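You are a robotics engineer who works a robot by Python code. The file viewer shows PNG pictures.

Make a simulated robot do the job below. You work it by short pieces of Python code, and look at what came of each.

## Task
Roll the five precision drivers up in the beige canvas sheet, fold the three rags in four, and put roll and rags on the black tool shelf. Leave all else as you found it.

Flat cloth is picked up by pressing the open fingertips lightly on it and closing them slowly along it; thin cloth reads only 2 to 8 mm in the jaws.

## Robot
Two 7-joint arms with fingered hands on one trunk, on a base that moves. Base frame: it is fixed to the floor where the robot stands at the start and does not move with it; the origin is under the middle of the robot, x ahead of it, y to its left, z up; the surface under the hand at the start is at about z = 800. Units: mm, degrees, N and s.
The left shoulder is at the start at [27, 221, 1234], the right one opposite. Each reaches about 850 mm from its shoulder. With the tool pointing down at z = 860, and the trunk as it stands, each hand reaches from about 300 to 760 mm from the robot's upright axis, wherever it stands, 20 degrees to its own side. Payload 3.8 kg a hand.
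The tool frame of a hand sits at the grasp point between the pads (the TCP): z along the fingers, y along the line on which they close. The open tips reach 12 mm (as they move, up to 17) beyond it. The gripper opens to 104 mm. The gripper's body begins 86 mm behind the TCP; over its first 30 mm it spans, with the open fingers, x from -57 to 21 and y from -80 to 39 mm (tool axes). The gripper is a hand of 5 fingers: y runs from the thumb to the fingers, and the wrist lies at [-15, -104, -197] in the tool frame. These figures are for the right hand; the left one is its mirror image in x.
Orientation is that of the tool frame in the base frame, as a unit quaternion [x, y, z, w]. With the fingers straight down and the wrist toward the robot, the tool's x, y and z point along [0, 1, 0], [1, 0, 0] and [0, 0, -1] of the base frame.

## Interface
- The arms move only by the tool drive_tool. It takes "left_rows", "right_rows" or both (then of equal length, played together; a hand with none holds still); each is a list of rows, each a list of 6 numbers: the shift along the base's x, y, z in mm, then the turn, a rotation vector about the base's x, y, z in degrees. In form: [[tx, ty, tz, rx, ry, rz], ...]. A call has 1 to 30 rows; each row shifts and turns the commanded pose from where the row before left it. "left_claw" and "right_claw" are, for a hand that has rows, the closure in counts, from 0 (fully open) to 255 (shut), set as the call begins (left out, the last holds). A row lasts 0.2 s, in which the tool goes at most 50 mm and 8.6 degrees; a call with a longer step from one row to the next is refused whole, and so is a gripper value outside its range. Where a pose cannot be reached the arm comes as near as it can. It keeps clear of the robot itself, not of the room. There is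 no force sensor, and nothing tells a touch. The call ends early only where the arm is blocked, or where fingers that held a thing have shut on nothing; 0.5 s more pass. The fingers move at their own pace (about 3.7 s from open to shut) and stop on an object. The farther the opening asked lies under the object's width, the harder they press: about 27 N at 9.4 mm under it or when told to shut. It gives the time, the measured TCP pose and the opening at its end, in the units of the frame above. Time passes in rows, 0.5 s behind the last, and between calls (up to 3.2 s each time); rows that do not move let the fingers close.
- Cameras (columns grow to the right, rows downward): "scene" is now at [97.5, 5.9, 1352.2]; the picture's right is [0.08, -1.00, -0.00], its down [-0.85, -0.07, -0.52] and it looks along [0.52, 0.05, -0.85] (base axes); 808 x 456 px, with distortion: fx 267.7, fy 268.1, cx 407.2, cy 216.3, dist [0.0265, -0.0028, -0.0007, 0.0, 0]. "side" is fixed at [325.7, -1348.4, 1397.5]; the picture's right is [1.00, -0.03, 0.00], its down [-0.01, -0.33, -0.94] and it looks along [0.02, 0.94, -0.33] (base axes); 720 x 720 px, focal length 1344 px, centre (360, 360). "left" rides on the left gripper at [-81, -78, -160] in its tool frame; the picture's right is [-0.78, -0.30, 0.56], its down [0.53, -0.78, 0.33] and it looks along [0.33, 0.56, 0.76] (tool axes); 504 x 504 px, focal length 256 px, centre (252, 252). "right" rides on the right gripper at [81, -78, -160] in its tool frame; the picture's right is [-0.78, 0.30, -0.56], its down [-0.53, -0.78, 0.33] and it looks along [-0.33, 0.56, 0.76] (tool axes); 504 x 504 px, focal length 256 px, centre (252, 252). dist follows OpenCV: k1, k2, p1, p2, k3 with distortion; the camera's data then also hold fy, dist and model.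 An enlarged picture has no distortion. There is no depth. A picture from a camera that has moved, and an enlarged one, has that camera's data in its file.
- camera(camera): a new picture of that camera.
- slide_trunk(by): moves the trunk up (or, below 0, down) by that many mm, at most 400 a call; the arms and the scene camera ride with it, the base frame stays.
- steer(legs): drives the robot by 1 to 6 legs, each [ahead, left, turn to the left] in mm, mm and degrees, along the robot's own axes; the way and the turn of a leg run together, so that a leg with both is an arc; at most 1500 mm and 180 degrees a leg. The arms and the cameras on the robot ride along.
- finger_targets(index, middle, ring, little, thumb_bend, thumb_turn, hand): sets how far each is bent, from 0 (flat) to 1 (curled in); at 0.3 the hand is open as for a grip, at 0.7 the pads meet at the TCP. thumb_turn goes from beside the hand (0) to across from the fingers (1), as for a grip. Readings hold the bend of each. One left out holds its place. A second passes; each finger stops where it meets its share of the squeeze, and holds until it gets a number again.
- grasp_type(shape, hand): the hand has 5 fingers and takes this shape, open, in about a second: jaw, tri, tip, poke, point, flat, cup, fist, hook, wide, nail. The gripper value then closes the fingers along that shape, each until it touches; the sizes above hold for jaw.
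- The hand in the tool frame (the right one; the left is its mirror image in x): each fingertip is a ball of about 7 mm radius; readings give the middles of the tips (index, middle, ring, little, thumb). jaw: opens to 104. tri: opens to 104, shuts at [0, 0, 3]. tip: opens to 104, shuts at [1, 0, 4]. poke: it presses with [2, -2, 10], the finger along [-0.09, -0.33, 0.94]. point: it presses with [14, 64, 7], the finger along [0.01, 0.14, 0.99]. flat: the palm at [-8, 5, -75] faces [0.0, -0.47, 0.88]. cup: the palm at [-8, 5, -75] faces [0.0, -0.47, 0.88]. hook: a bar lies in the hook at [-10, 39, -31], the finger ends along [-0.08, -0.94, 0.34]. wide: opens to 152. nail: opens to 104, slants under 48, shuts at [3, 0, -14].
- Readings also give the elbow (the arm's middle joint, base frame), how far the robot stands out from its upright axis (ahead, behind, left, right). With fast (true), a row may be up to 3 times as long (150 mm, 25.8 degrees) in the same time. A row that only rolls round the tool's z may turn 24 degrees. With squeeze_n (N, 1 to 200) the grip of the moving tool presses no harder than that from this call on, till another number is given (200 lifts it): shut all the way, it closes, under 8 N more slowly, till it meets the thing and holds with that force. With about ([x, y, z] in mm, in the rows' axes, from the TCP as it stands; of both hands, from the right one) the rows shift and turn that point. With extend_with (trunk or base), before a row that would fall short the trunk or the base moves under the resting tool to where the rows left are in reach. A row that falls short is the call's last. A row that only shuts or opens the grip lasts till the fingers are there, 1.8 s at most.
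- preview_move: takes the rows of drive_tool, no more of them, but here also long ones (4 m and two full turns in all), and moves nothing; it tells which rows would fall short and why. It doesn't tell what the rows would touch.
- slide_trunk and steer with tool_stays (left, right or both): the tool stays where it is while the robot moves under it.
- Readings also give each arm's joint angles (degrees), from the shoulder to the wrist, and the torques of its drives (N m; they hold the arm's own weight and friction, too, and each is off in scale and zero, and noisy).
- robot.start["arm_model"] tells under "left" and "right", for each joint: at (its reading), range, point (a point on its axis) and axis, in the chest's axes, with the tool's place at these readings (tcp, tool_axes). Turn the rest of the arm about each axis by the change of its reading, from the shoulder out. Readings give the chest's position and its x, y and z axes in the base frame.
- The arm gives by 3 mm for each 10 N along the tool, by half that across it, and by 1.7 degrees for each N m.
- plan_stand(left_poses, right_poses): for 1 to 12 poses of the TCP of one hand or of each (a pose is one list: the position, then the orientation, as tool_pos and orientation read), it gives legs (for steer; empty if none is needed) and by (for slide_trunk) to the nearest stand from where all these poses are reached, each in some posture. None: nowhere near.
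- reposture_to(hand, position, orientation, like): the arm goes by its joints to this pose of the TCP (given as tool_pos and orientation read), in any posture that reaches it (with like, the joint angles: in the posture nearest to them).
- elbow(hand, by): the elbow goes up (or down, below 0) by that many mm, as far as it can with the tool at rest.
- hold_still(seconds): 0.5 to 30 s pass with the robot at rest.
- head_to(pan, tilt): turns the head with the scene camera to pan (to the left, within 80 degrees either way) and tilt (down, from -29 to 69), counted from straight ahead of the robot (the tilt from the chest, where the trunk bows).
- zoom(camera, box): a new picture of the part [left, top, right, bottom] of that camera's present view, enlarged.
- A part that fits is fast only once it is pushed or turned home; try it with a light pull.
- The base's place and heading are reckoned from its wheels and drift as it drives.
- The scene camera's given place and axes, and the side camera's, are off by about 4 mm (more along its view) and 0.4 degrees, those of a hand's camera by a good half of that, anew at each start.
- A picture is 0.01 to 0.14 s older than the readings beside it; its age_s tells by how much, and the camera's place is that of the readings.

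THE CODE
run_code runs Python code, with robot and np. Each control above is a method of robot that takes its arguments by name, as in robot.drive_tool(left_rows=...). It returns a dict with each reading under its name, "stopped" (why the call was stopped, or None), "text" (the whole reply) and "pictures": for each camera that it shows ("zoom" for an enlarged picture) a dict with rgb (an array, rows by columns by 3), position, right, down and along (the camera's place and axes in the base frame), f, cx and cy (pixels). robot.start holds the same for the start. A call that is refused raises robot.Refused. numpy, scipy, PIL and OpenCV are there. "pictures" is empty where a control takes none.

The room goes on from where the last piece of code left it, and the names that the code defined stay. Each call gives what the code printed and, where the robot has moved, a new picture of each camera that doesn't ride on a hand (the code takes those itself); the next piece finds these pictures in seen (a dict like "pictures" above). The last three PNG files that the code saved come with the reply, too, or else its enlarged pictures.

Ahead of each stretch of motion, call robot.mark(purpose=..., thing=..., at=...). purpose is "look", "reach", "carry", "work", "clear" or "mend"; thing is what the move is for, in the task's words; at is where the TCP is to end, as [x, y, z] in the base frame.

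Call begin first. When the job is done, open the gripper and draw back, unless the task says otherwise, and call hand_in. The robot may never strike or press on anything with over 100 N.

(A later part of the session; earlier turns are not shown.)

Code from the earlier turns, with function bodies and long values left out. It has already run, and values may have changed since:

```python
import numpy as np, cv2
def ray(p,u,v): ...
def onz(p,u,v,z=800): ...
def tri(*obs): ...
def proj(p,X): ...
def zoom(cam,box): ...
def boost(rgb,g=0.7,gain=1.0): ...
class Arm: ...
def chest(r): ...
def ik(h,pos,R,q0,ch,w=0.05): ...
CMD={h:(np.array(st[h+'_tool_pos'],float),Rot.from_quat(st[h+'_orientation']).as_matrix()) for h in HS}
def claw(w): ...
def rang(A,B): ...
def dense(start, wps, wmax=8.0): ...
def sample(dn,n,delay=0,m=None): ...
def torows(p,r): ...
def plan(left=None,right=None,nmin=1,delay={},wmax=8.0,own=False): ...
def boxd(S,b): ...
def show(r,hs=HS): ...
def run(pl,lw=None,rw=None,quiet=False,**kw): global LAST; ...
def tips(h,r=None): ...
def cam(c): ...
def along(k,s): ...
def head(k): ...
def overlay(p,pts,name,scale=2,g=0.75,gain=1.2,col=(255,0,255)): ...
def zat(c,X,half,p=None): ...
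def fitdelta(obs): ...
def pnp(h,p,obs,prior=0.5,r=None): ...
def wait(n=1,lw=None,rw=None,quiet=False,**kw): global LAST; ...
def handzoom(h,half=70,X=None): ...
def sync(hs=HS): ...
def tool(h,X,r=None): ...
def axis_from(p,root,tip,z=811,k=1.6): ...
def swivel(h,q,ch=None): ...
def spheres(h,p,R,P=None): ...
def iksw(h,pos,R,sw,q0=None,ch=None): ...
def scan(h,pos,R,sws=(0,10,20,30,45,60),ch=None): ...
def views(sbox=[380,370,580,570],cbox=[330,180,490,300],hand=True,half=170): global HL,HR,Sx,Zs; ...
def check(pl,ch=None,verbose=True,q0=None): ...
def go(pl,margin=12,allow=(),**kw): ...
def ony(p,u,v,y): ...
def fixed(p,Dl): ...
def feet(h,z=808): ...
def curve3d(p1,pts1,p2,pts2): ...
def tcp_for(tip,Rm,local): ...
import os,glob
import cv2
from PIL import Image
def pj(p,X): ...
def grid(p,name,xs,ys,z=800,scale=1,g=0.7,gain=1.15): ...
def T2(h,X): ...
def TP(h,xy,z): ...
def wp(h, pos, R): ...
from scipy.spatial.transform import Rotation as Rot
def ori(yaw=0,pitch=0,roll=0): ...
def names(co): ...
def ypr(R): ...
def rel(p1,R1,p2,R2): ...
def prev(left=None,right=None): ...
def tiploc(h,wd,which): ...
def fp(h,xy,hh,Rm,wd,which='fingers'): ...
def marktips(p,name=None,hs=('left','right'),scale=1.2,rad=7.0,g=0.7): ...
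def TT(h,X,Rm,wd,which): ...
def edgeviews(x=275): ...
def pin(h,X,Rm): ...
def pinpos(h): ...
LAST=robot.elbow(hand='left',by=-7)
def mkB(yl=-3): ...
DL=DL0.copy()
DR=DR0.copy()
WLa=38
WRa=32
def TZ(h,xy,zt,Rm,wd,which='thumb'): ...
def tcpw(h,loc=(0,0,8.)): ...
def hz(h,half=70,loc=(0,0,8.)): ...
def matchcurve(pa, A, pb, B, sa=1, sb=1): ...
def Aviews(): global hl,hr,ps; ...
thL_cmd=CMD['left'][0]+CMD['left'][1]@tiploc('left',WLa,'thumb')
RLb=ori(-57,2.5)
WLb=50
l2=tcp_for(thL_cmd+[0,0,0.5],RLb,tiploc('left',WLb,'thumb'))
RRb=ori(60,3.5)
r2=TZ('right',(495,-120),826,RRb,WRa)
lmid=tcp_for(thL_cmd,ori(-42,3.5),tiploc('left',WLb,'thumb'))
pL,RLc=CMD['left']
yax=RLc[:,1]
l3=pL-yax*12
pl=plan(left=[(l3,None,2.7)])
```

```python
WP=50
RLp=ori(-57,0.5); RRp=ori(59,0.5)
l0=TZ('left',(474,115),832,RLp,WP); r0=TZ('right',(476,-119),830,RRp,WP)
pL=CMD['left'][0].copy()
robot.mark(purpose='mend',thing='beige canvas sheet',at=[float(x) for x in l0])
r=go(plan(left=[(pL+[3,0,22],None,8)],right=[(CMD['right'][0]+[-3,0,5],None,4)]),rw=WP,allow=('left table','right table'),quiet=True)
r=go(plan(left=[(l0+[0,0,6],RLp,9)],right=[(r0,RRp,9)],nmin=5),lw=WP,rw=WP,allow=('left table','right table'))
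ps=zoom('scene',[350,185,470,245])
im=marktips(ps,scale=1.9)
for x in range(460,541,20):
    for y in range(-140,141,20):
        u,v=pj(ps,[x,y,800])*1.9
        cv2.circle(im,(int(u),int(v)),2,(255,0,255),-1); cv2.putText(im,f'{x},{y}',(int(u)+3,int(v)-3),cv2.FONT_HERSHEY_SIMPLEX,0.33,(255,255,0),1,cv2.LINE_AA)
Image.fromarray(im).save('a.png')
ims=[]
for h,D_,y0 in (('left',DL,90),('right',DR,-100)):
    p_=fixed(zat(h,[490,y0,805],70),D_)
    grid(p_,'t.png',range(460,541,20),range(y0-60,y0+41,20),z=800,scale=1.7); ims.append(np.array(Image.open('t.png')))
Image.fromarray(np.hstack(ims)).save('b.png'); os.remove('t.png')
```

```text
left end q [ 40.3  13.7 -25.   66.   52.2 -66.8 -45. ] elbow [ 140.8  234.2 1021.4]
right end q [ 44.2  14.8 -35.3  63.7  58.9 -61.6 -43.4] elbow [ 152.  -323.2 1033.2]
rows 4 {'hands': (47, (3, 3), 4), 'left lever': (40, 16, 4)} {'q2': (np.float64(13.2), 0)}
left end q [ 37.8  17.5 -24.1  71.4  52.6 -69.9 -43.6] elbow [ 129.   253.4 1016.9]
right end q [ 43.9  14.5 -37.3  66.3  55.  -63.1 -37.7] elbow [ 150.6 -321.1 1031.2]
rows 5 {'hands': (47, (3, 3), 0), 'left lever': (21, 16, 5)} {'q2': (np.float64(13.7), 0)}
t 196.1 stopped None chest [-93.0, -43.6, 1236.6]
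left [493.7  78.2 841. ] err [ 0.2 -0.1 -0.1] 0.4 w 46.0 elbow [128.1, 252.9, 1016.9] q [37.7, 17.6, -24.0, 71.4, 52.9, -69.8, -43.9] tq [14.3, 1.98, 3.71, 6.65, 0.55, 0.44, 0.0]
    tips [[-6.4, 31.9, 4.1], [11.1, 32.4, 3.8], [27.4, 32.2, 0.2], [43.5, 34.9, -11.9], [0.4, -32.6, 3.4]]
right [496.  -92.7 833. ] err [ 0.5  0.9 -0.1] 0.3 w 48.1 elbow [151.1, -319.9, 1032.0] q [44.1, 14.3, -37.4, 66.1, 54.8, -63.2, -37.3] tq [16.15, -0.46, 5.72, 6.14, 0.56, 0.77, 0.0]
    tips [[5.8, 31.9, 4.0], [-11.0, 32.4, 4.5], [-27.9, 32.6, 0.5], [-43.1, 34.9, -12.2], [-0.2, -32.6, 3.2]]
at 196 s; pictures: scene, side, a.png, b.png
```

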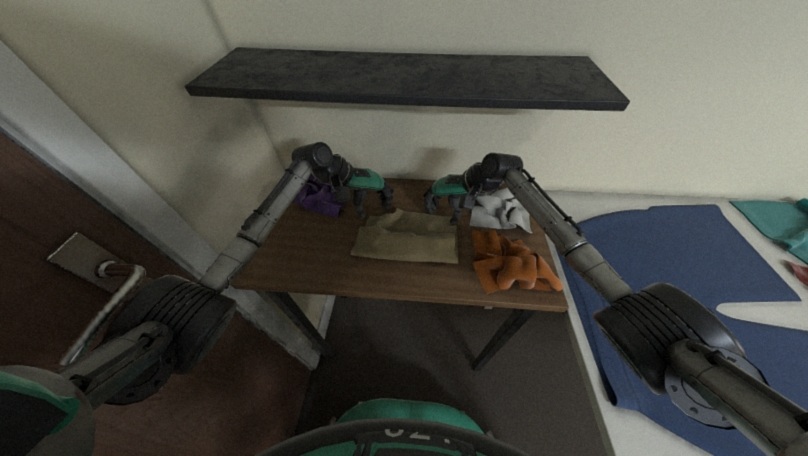

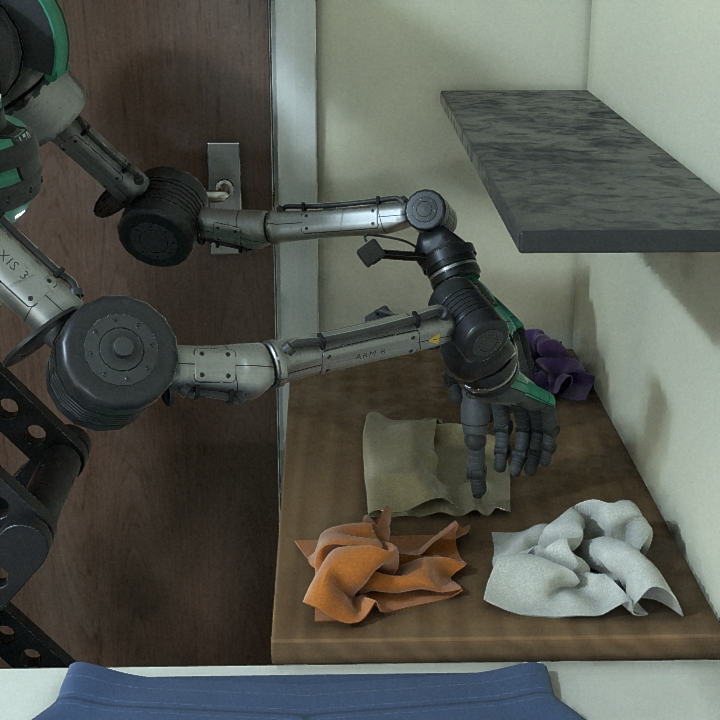

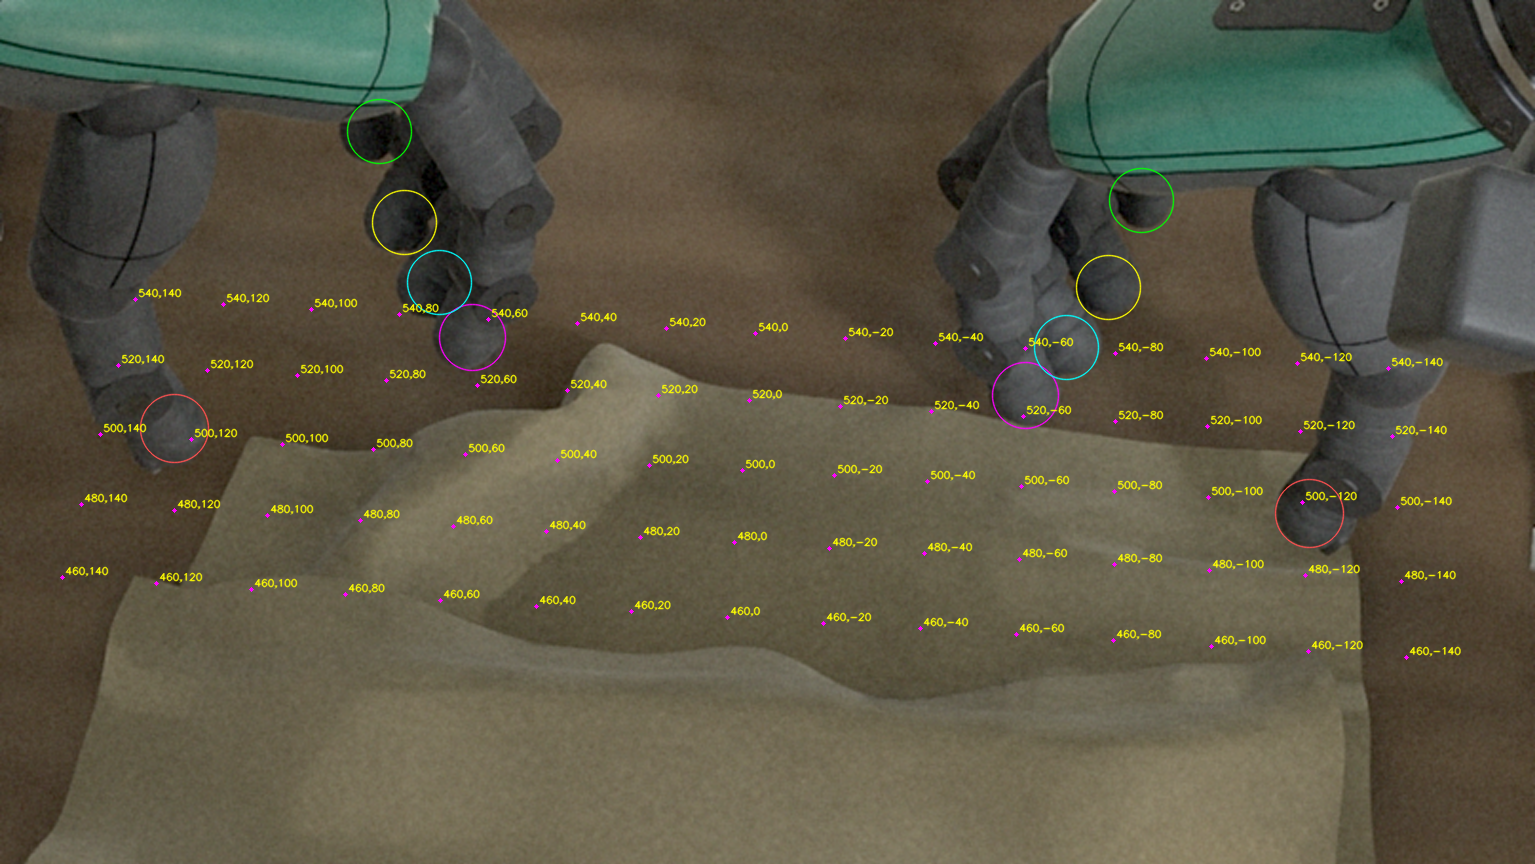

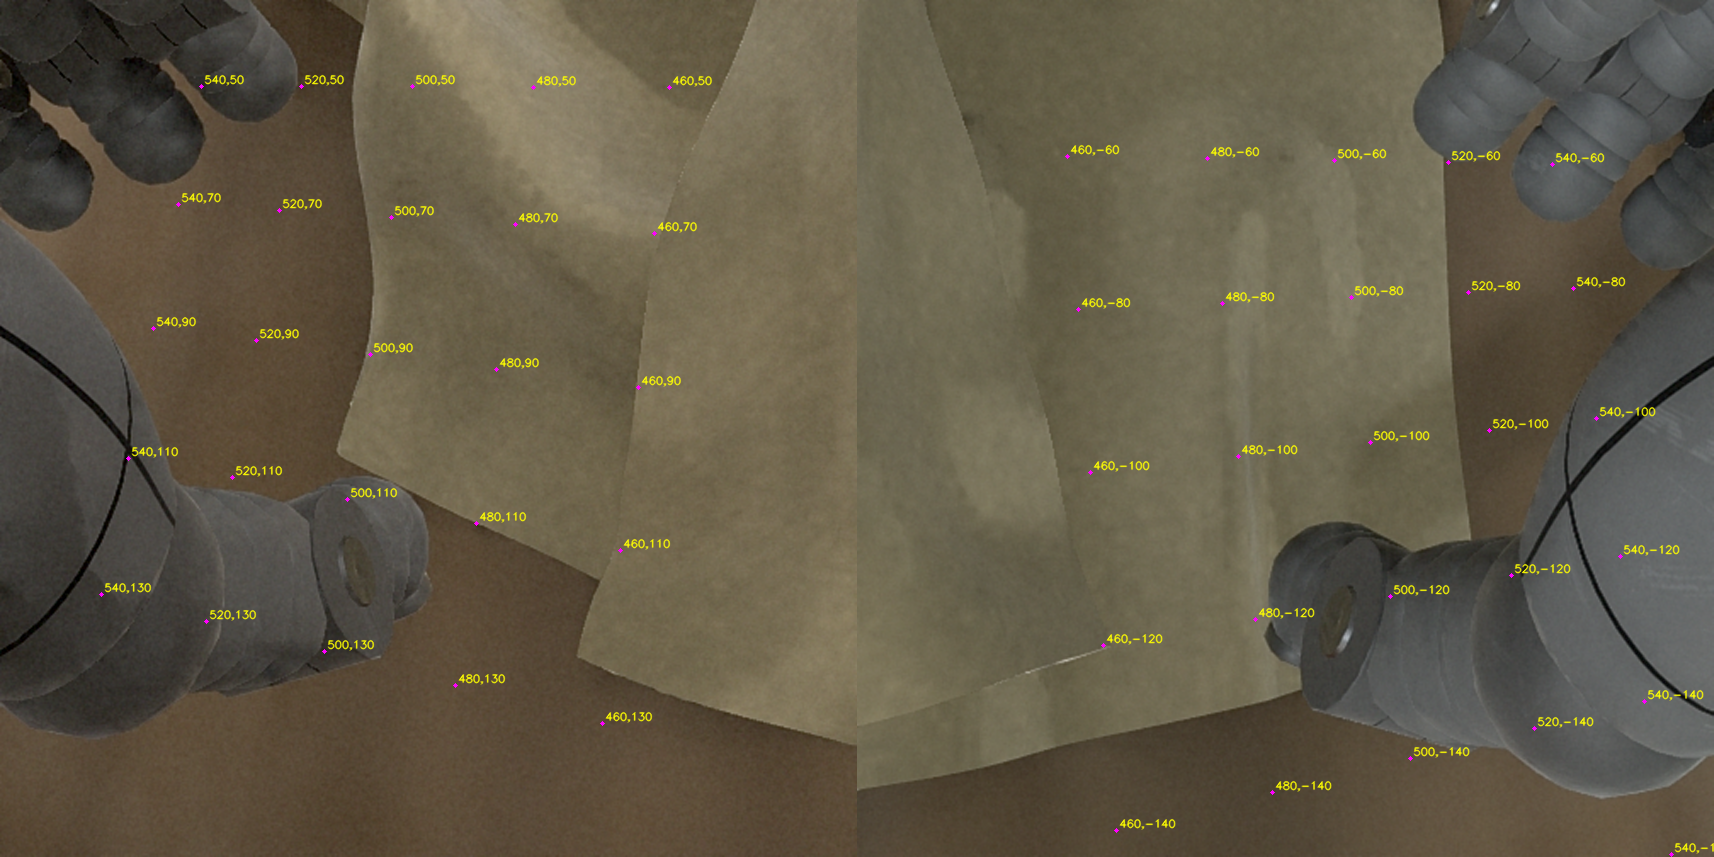

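```python
RLp=ori(-52,0.5); RRp=ori(59,0.5)
l1=TZ('left',(479,99),811.3,RLp,WP); r1=TZ('right',(479.5,-119),811.3,RRp,WP)
print(l1,r1)
robot.mark(purpose='reach',thing='beige canvas sheet',at=[float(x) for x in r1])
r=go(plan(left=[(l1+[0,0,20],RLp,9),(l1+[0,0,5],RLp,7),(l1,RLp,2.5)],right=[(r1+[0,0,14],RRp,7),(r1+[0,0,5],RRp,7),(r1,RRp,2.5)]),lw=WP,rw=WP,allow=('left table','right table'))
l2=l1+[-11,-13,0]; r2=r1+[-11,21,0]
pl=plan(left=[(l2,None,1.9)],right=[(r2,None,2.7)])
r=go(pl,lw=0,rw=0,squeeze_n=15,allow=('left table','right table'))
if LAST['left_grip_width']>3 or LAST['right_grip_width']>3: wait(1,lw=0,rw=0,squeeze_n=15)
Aviews()
```

```text
[500.9  63.9 814.4] [499.  -93.6 814.4]
left end q [ 37.2  14.7 -25.2  67.7  48.4 -64.3 -39.8] elbow [ 128.4  239.1 1012. ]
right end q [ 44.   13.2 -37.5  62.   55.5 -60.7 -40.5] elbow [ 151.9 -314.1 1030.8]
rows 8 {'left lever': (23, 16, 1), 'hands': (49, (3, 3), 8)} {'q2': (np.float64(14.7), 8)}
t 198.1 stopped None chest [-93.9, -43.9, 1236.7]
left [500.7  63.8 816.8] err [-0.2 -0.1  2.4] 0.2 w 47.9 elbow [129.0, 239.0, 1013.0] q [37.4, 14.8, -25.3, 67.8, 48.4, -64.6, -39.7] tq [12.93, 0.89, 2.25, 4.89, 0.31, 0.19, -0.04]
    tips [[-6.4, 31.9, 4.1], [11.1, 32.4, 3.8], [27.4, 32.2, 0.2], [43.5, 34.9, -11.9], [1.4, -32.8, 2.6]]
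right [499.8 -92.7 817. ] err [0.8 0.9 2.6] 0.2 w 48.4 elbow [153.1, -313.0, 1032.0] q [44.3, 13.0, -37.4, 61.9, 55.3, -60.9, -40.1] tq [14.87, -0.73, 4.17, 4.82, 0.25, 0.45, 0.01]
    tips [[5.8, 31.9, 4.0], [-11.0, 32.4, 4.5], [-27.9, 32.6, 0.5], [-43.1, 34.9, -12.2], [-0.2, -32.6, 3.2]]
left end q [ 35.4  14.5 -26.   70.9  46.9 -64.4 -37.3] elbow [ 120.7  237.6 1006.5]
right end q [ 42.9  12.1 -38.7  64.4  53.2 -60.4 -37.1] elbow [ 147.3 -308.6 1025.9]
rows 10 {'hands': (15, (3, 3), 10), 'left lever': (35, 16, 1)} {'q2': (np.float64(14.5), 9)}
t 200.6 stopped None chest [-94.3, -44.0, 1236.5]
left [490.   51.6 817.2] err [0.1 0.7 2.8] 0.2 w 0.0 elbow [121.8, 238.2, 1007.0] q [35.6, 14.7, -26.0, 71.2, 47.0, -64.8, -37.2] tq [11.46, 0.46, 2.22, 5.02, 0.37, 0.44, -0.08]
    tips [[-6.1, 1.7, 4.7], [10.8, -0.6, 4.1], [27.8, 0.2, 0.5], [42.6, 2.2, -13.4], [1.2, -10.9, 4.2]]
right [489.  -73.1 818. ] err [ 1.  -0.5  3.6] 0.4 w 0.0 elbow [149.0, -309.0, 1026.1] q [43.1, 12.2, -38.6, 64.8, 52.7, -60.8, -36.4] tq [12.78, -0.66, 3.65, 5.08, 0.42, 0.51, 0.03]
    tips [[5.2, 3.2, 3.4], [-10.7, 2.4, 5.1], [-28.3, -0.6, -0.2], [-42.6, 2.4, -12.5], [-0.9, -7.4, 3.6]]
at 201 s; pictures: scene, side, b.png, a.png, c.png
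```

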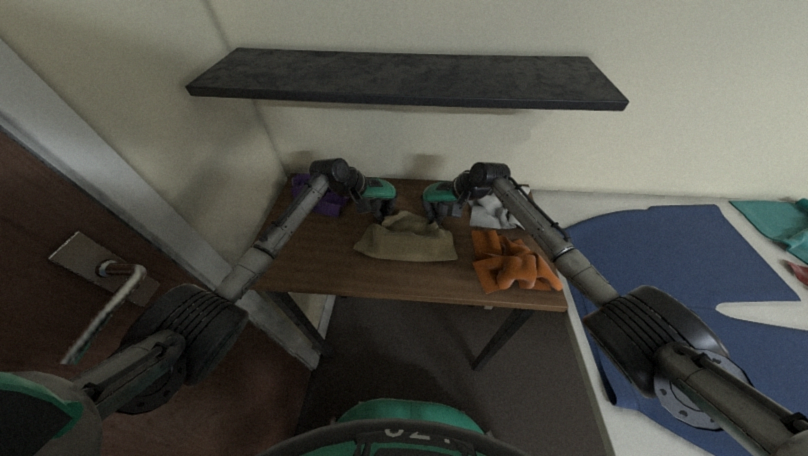

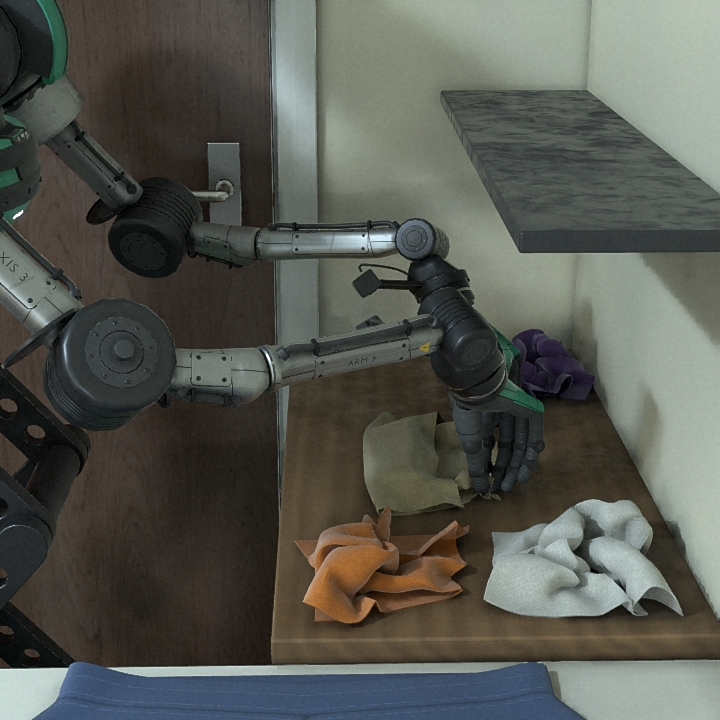

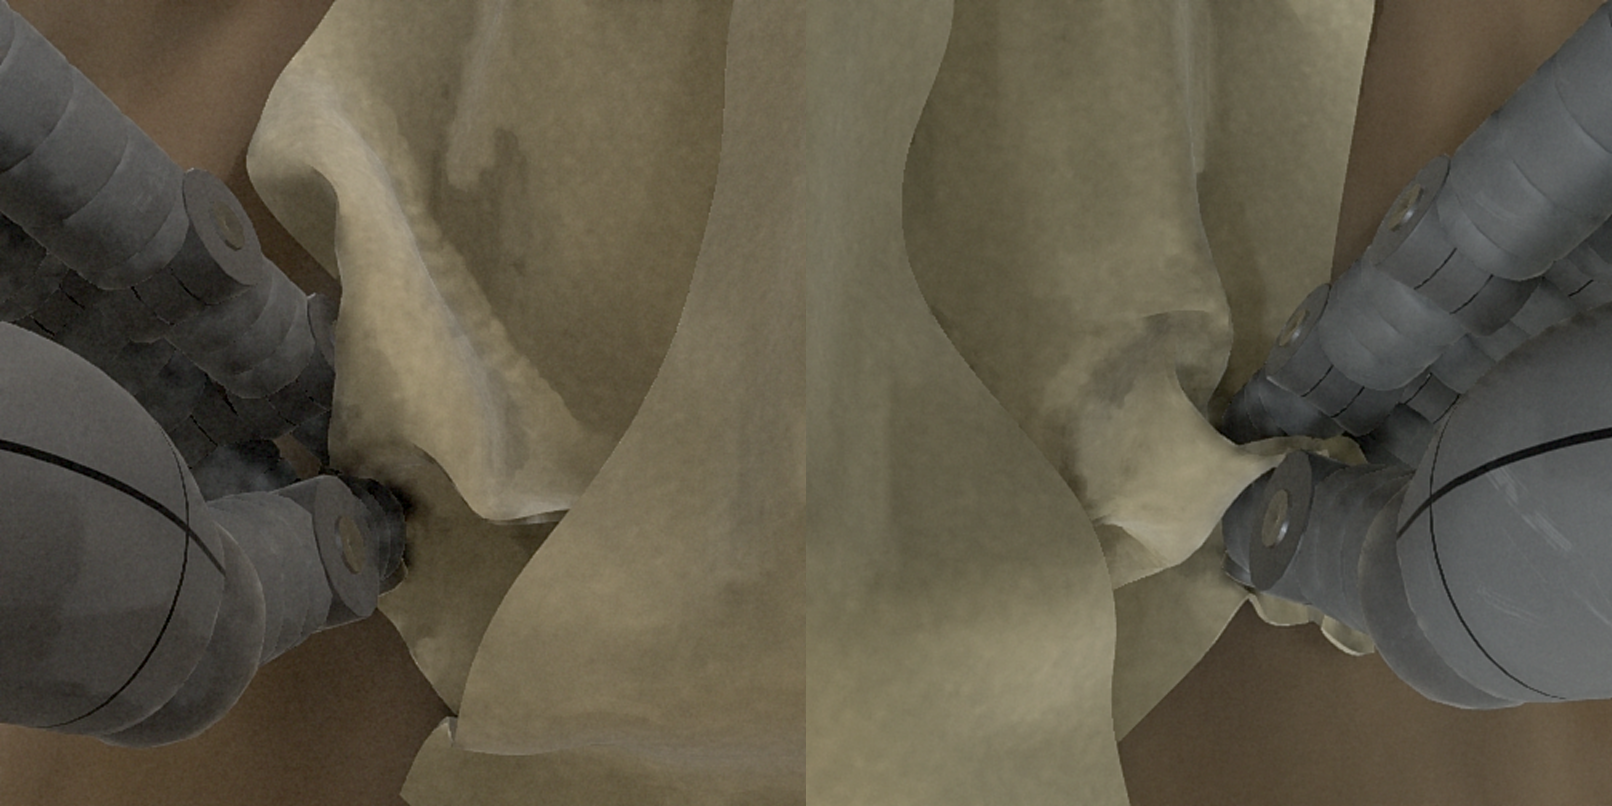

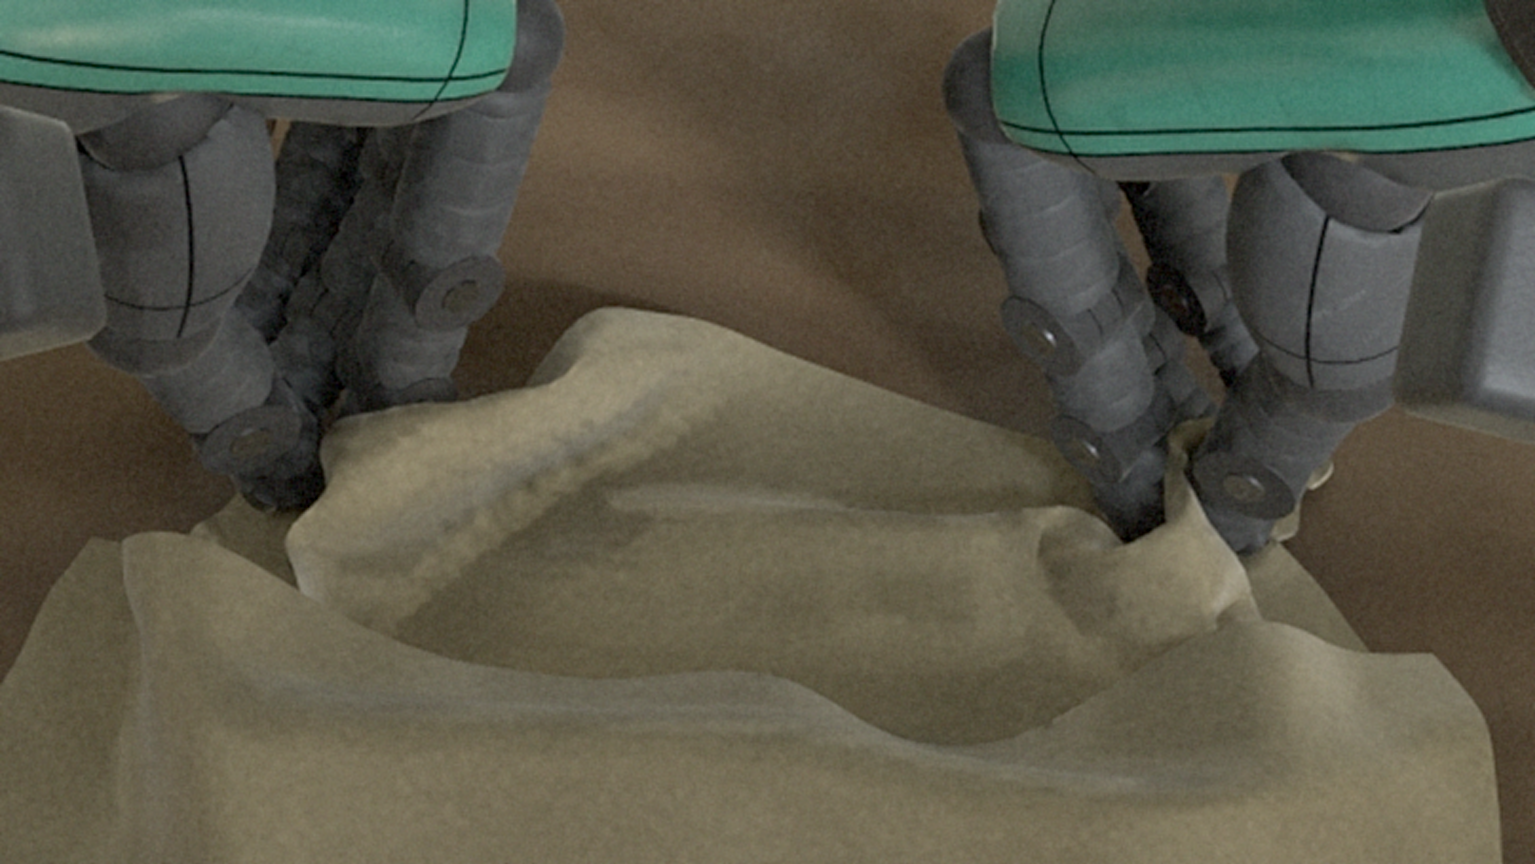

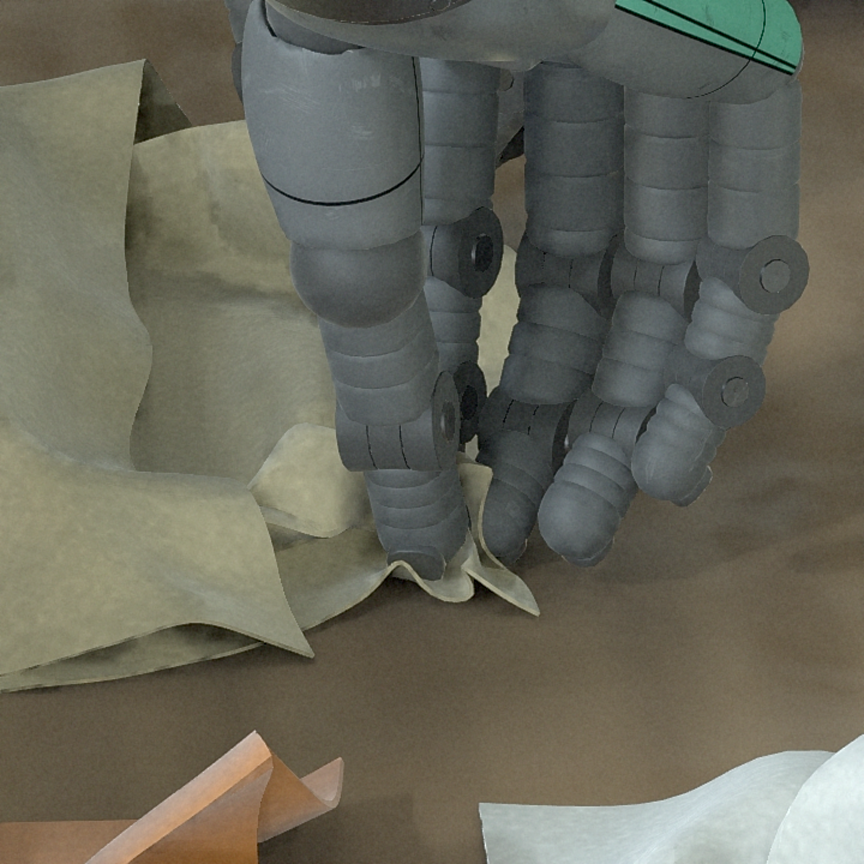

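```python
print(pinpos('left'),pinpos('right'))
arcA=[(484,832,4),(468,852,8)]
def mkA(arc,yl,yr):
    L=[(pin('left',[x,yl_,z],Rl),Rl,9) for (x,z,ln),yl_,Rl in [(a_,yl[i],Rot.from_euler('y',-a_[2],degrees=True).as_matrix()@ori(-52,0.5)) for i,a_ in enumerate(arc)]]
    R=[(pin('right',[x,yr_,z],Rr),Rr,9) for (x,z,ln),yr_,Rr in [(a_,yr[i],Rot.from_euler('y',-a_[2],degrees=True).as_matrix()@ori(59,0.5)) for i,a_ in enumerate(arc)]]
    return plan(left=L,right=R)
robot.mark(purpose='work',thing='beige canvas sheet',at=[392.,-75.,835.])
r=go(mkA(arcA,[66,72],[-73,-76]),allow=('left table','right table'))
views(sbox=[340,370,580,610],cbox=[340,180,480,290])
```

```text
[487.8  60.7 806.4] [485.  -70.5 804.9]
left end q [ 27.6  20.5 -23.7  89.7  44.6 -64.4 -33.2] elbow [ 84.7 267.9 992.3]
right end q [ 36.9  19.1 -37.9  84.2  47.7 -60.8 -30.1] elbow [ 120.3 -343.6 1012.3]
rows 7 {'hands': (15, (3, 3), 0), 'left lever': (7, 16, 7)} {'q2': (np.float64(14.5), 0)}
NOT RUN: ['left lever']
Traceback (most recent call last):
  File "code103", line 8, in <module>
    r=go(mkA(arcA,[66,72],[-73,-76]),allow=('left table','right table'))
  File "code47", line 31, in go
    if bad: print('NOT RUN:',bad);raise SystemExit
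                                  ^^^^^^^^^^^^^^^^
SystemExit
at 201 s; pictures: none, as the robot has not moved
```

```python
print(swivel('left',np.array(LAST['left_joint angles'])))
def lean(Rm,ln): return Rot.from_euler('y',-ln,degrees=True).as_matrix()@Rm
def mkA(arc,sp=9):
    L=[];R=[]
    for x,z,ln,yl,yr,awl,awr in arc:
        Rl=lean(ori(awl,0.5),ln); Rr=lean(ori(awr,0.5),ln)
        L.append((pin('left',[x,yl,z],Rl),Rl,sp)); R.append((pin('right',[x,yr,z],Rr),Rr,sp))
    return plan(left=L,right=R)
for aw in (-52,-42,-34):
    arc=[(484,830,4,65,-73,(-52+aw)/2,56),(468,850,8,70,-76,aw,52),(440,860,16,72,-78,aw,50),(410,853,24,72,-78,aw,50),(388,838,30,72,-78,aw,50)]
    print(aw); check(mkA(arc))
```

```text
(np.float64(27.9), 539, array([ 120.9,  238.4, 1007. ]))
-52
left end q [ -2.   27.2 -20.3 114.5  30.7 -38.6 -35.2] elbow [-50.8 301.6 968.6]
right end q [  7.2  26.2 -35.8 112.1  11.3 -38.9 -12.1] elbow [ -13.  -378.7  966.9]
rows 17 {'hands': (15, (3, 3), 0), 'left lever': (-3, 16, 9), 'left leftwall': (27, 16, 17)} {'q2': (np.float64(14.5), 0)}
-42
left end q [ -5.   24.  -19.8 115.5  19.4 -35.6 -22. ] elbow [-66.  287.  962.5]
right end q [  7.2  26.2 -35.8 112.1  11.3 -38.9 -12.1] elbow [ -13.  -378.7  966.9]
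rows 17 {'hands': (15, (3, 3), 0), 'left lever': (10, 16, 9), 'left leftwall': (42, 16, 16)} {'q2': (np.float64(14.5), 0)}
-34
left end q [ -7.3  20.7 -19.3 116.    9.5 -34.2 -11.3] elbow [-77.8 271.3 957.5]
right end q [  7.2  26.2 -35.8 112.1  11.3 -38.9 -12.1] elbow [ -13.  -378.7  966.9]
rows 17 {'hands': (15, (3, 3), 0), 'left lever': (24, 16, 8)} {'q2': (np.float64(14.5), 0)}
at 201 s; pictures: none, as the robot has not moved
```

```python
arc=[(484,830,4,65,-73,-42,56),(466,851,8,70,-76,-34,52)]
r=go(mkA(arc),allow=('left table','right table'))
views(sbox=[340,370,580,610],cbox=[340,180,480,290])
```

```text
left end q [ 22.   17.1 -22.1  95.9  27.4 -62.3 -12.1] elbow [ 62.2 252.2 975.7]
right end q [ 34.4  18.9 -37.3  87.3  41.1 -59.7 -20.9] elbow [ 110.7 -343.2 1004.9]
rows 8 {'hands': (15, (3, 3), 0), 'left lever': (26, 16, 8)} {'q2': (np.float64(14.5), 0)}
t 203.0 stopped None chest [-93.0, -43.9, 1236.5]
left [468.5  60.7 858.6] err [ 0.8  0.2 -0.5] 0.4 w 0.0 elbow [63.9, 255.0, 976.9] q [22.4, 17.8, -22.7, 95.9, 27.7, -62.4, -11.3] tq [11.57, 1.49, 3.31, 7.02, 0.21, 0.71, -0.08]
    tips [[-6.0, 2.1, 4.1], [10.6, -3.3, 3.1], [27.8, 0.2, 0.5], [42.6, 2.2, -13.4], [1.5, -7.8, 2.9]]
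right [469.3 -77.9 861. ] err [0.8 0.3 0.4] 0.2 w 0.0 elbow [112.0, -344.0, 1005.2] q [34.6, 19.1, -37.6, 87.6, 40.9, -59.7, -20.2] tq [14.42, -1.01, 5.82, 6.42, 0.33, 0.88, 0.06]
    tips [[2.5, 3.5, 3.9], [-10.6, 3.4, 5.0], [-28.3, -0.6, -0.2], [-42.6, 2.4, -12.5], [-2.7, -7.7, 4.0]]
at 203 s; pictures: scene, side, c.png, a.png, b.png
```

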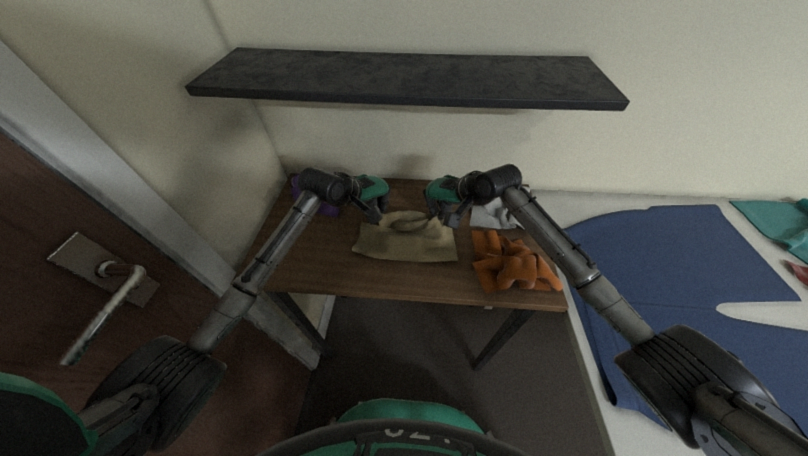

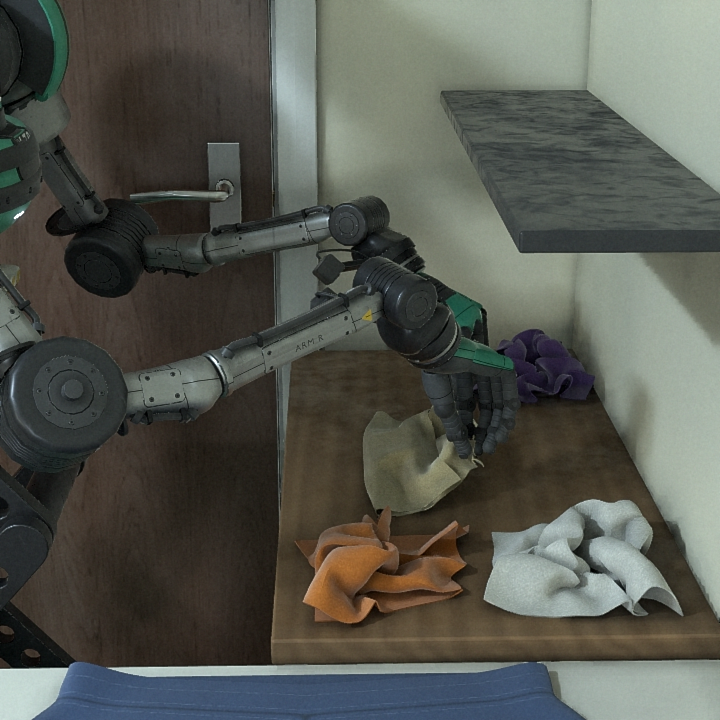

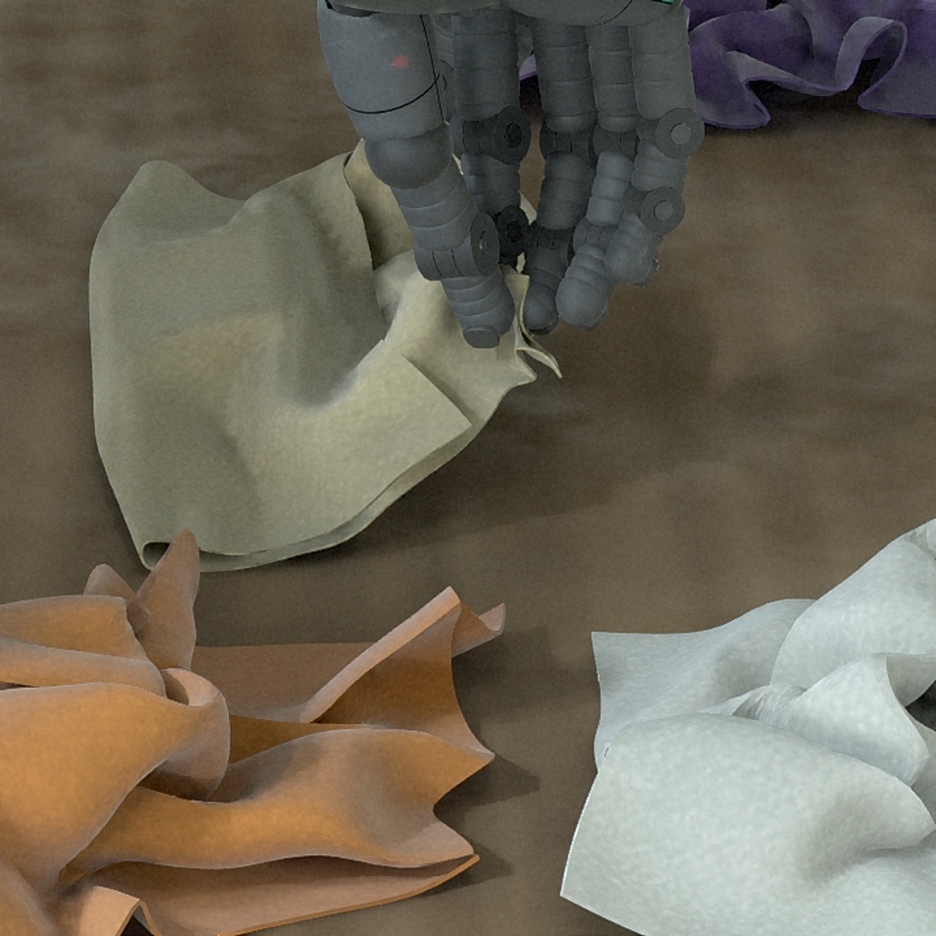

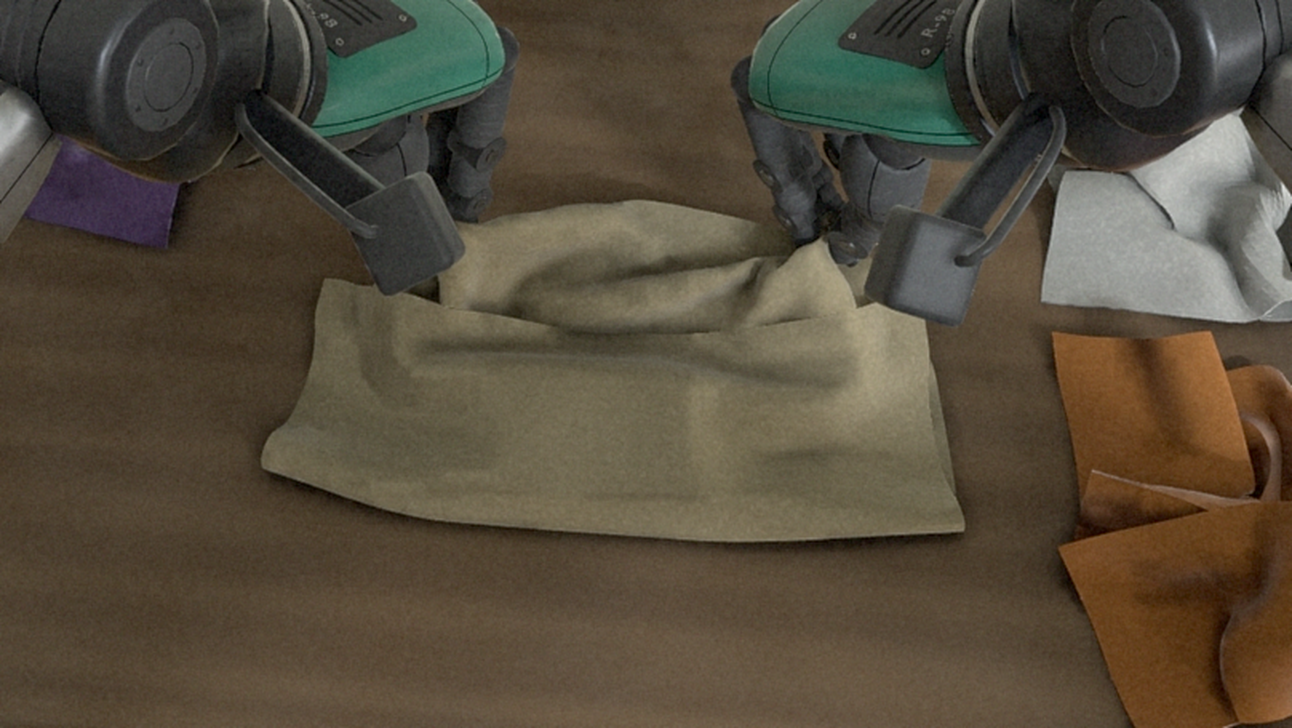

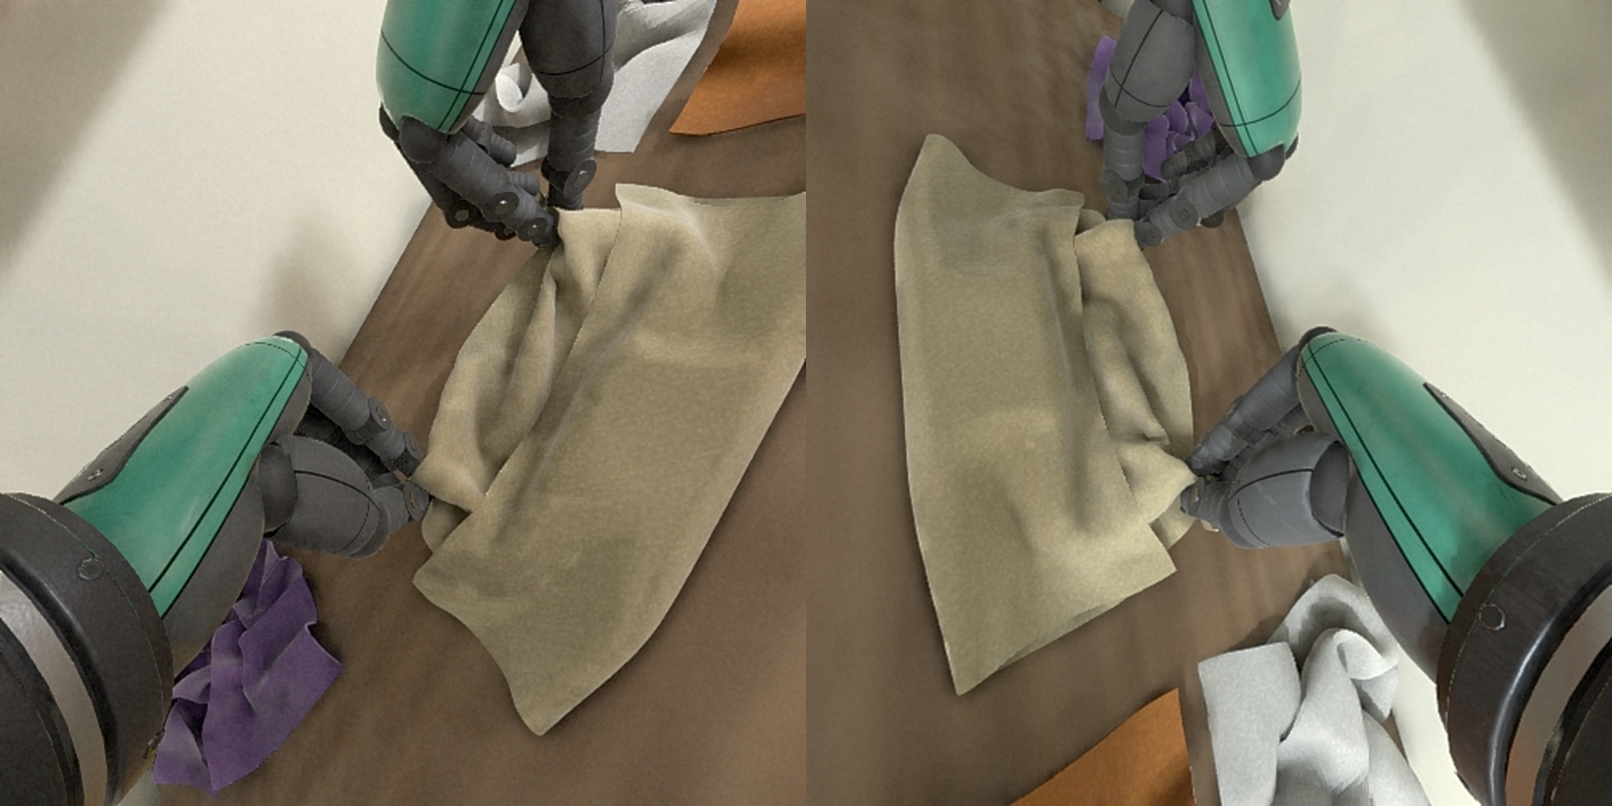

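```python
arc=[(462,860,10,80,-86,-33,48),(440,866,16,83,-90,-32,45),(412,860,24,83,-90,-32,42),(388,844,30,83,-90,-32,42)]
r=go(mkA(arc),allow=('left table','right table'))
views(sbox=[320,370,560,610],cbox=[340,190,480,300])
```

```text
left end q [ -8.3  21.7 -18.  117.5   9.1 -34.3  -8.9] elbow [-81.  276.8 959.7]
right end q [  3.2  24.8 -32.9 114.4   3.9 -38.6  -3.3] elbow [ -29.9 -373.2  962.5]
rows 12 {'hands': (40, (3, 3), 0), 'left lever': (16, 16, 3)} {'q2': (np.float64(17.8), 0)}
t 205.9 stopped None chest [-93.1, -44.0, 1236.5]
left [388.3  73.6 851.2] err [ 0.1  0.1 -0.7] 0.4 w 0.0 elbow [-80.2, 278.1, 960.1] q [-8.1, 22.0, -18.4, 117.6, 8.1, -34.7, -7.6] tq [5.14, 1.84, 2.5, 7.02, -0.25, 0.95, -0.05]
    tips [[-6.0, 2.1, 4.1], [10.6, -3.3, 3.1], [27.8, 0.2, 0.5], [42.6, 2.2, -13.4], [1.4, -7.6, 2.1]]
right [390.  -91.6 853.8] err [0.9 0.8 0.5] 0.3 w 0.0 elbow [-25.9, -375.9, 964.0] q [4.2, 25.6, -33.9, 114.4, 3.5, -39.1, -1.5] tq [8.37, 0.23, 4.81, 6.81, -0.11, 0.93, -0.05]
    tips [[2.5, 3.5, 3.9], [-10.6, 3.4, 5.0], [-28.3, -0.6, -0.2], [-42.6, 2.4, -12.5], [-2.7, -7.7, 4.0]]
at 206 s; pictures: scene, side, c.png, a.png, b.png
```

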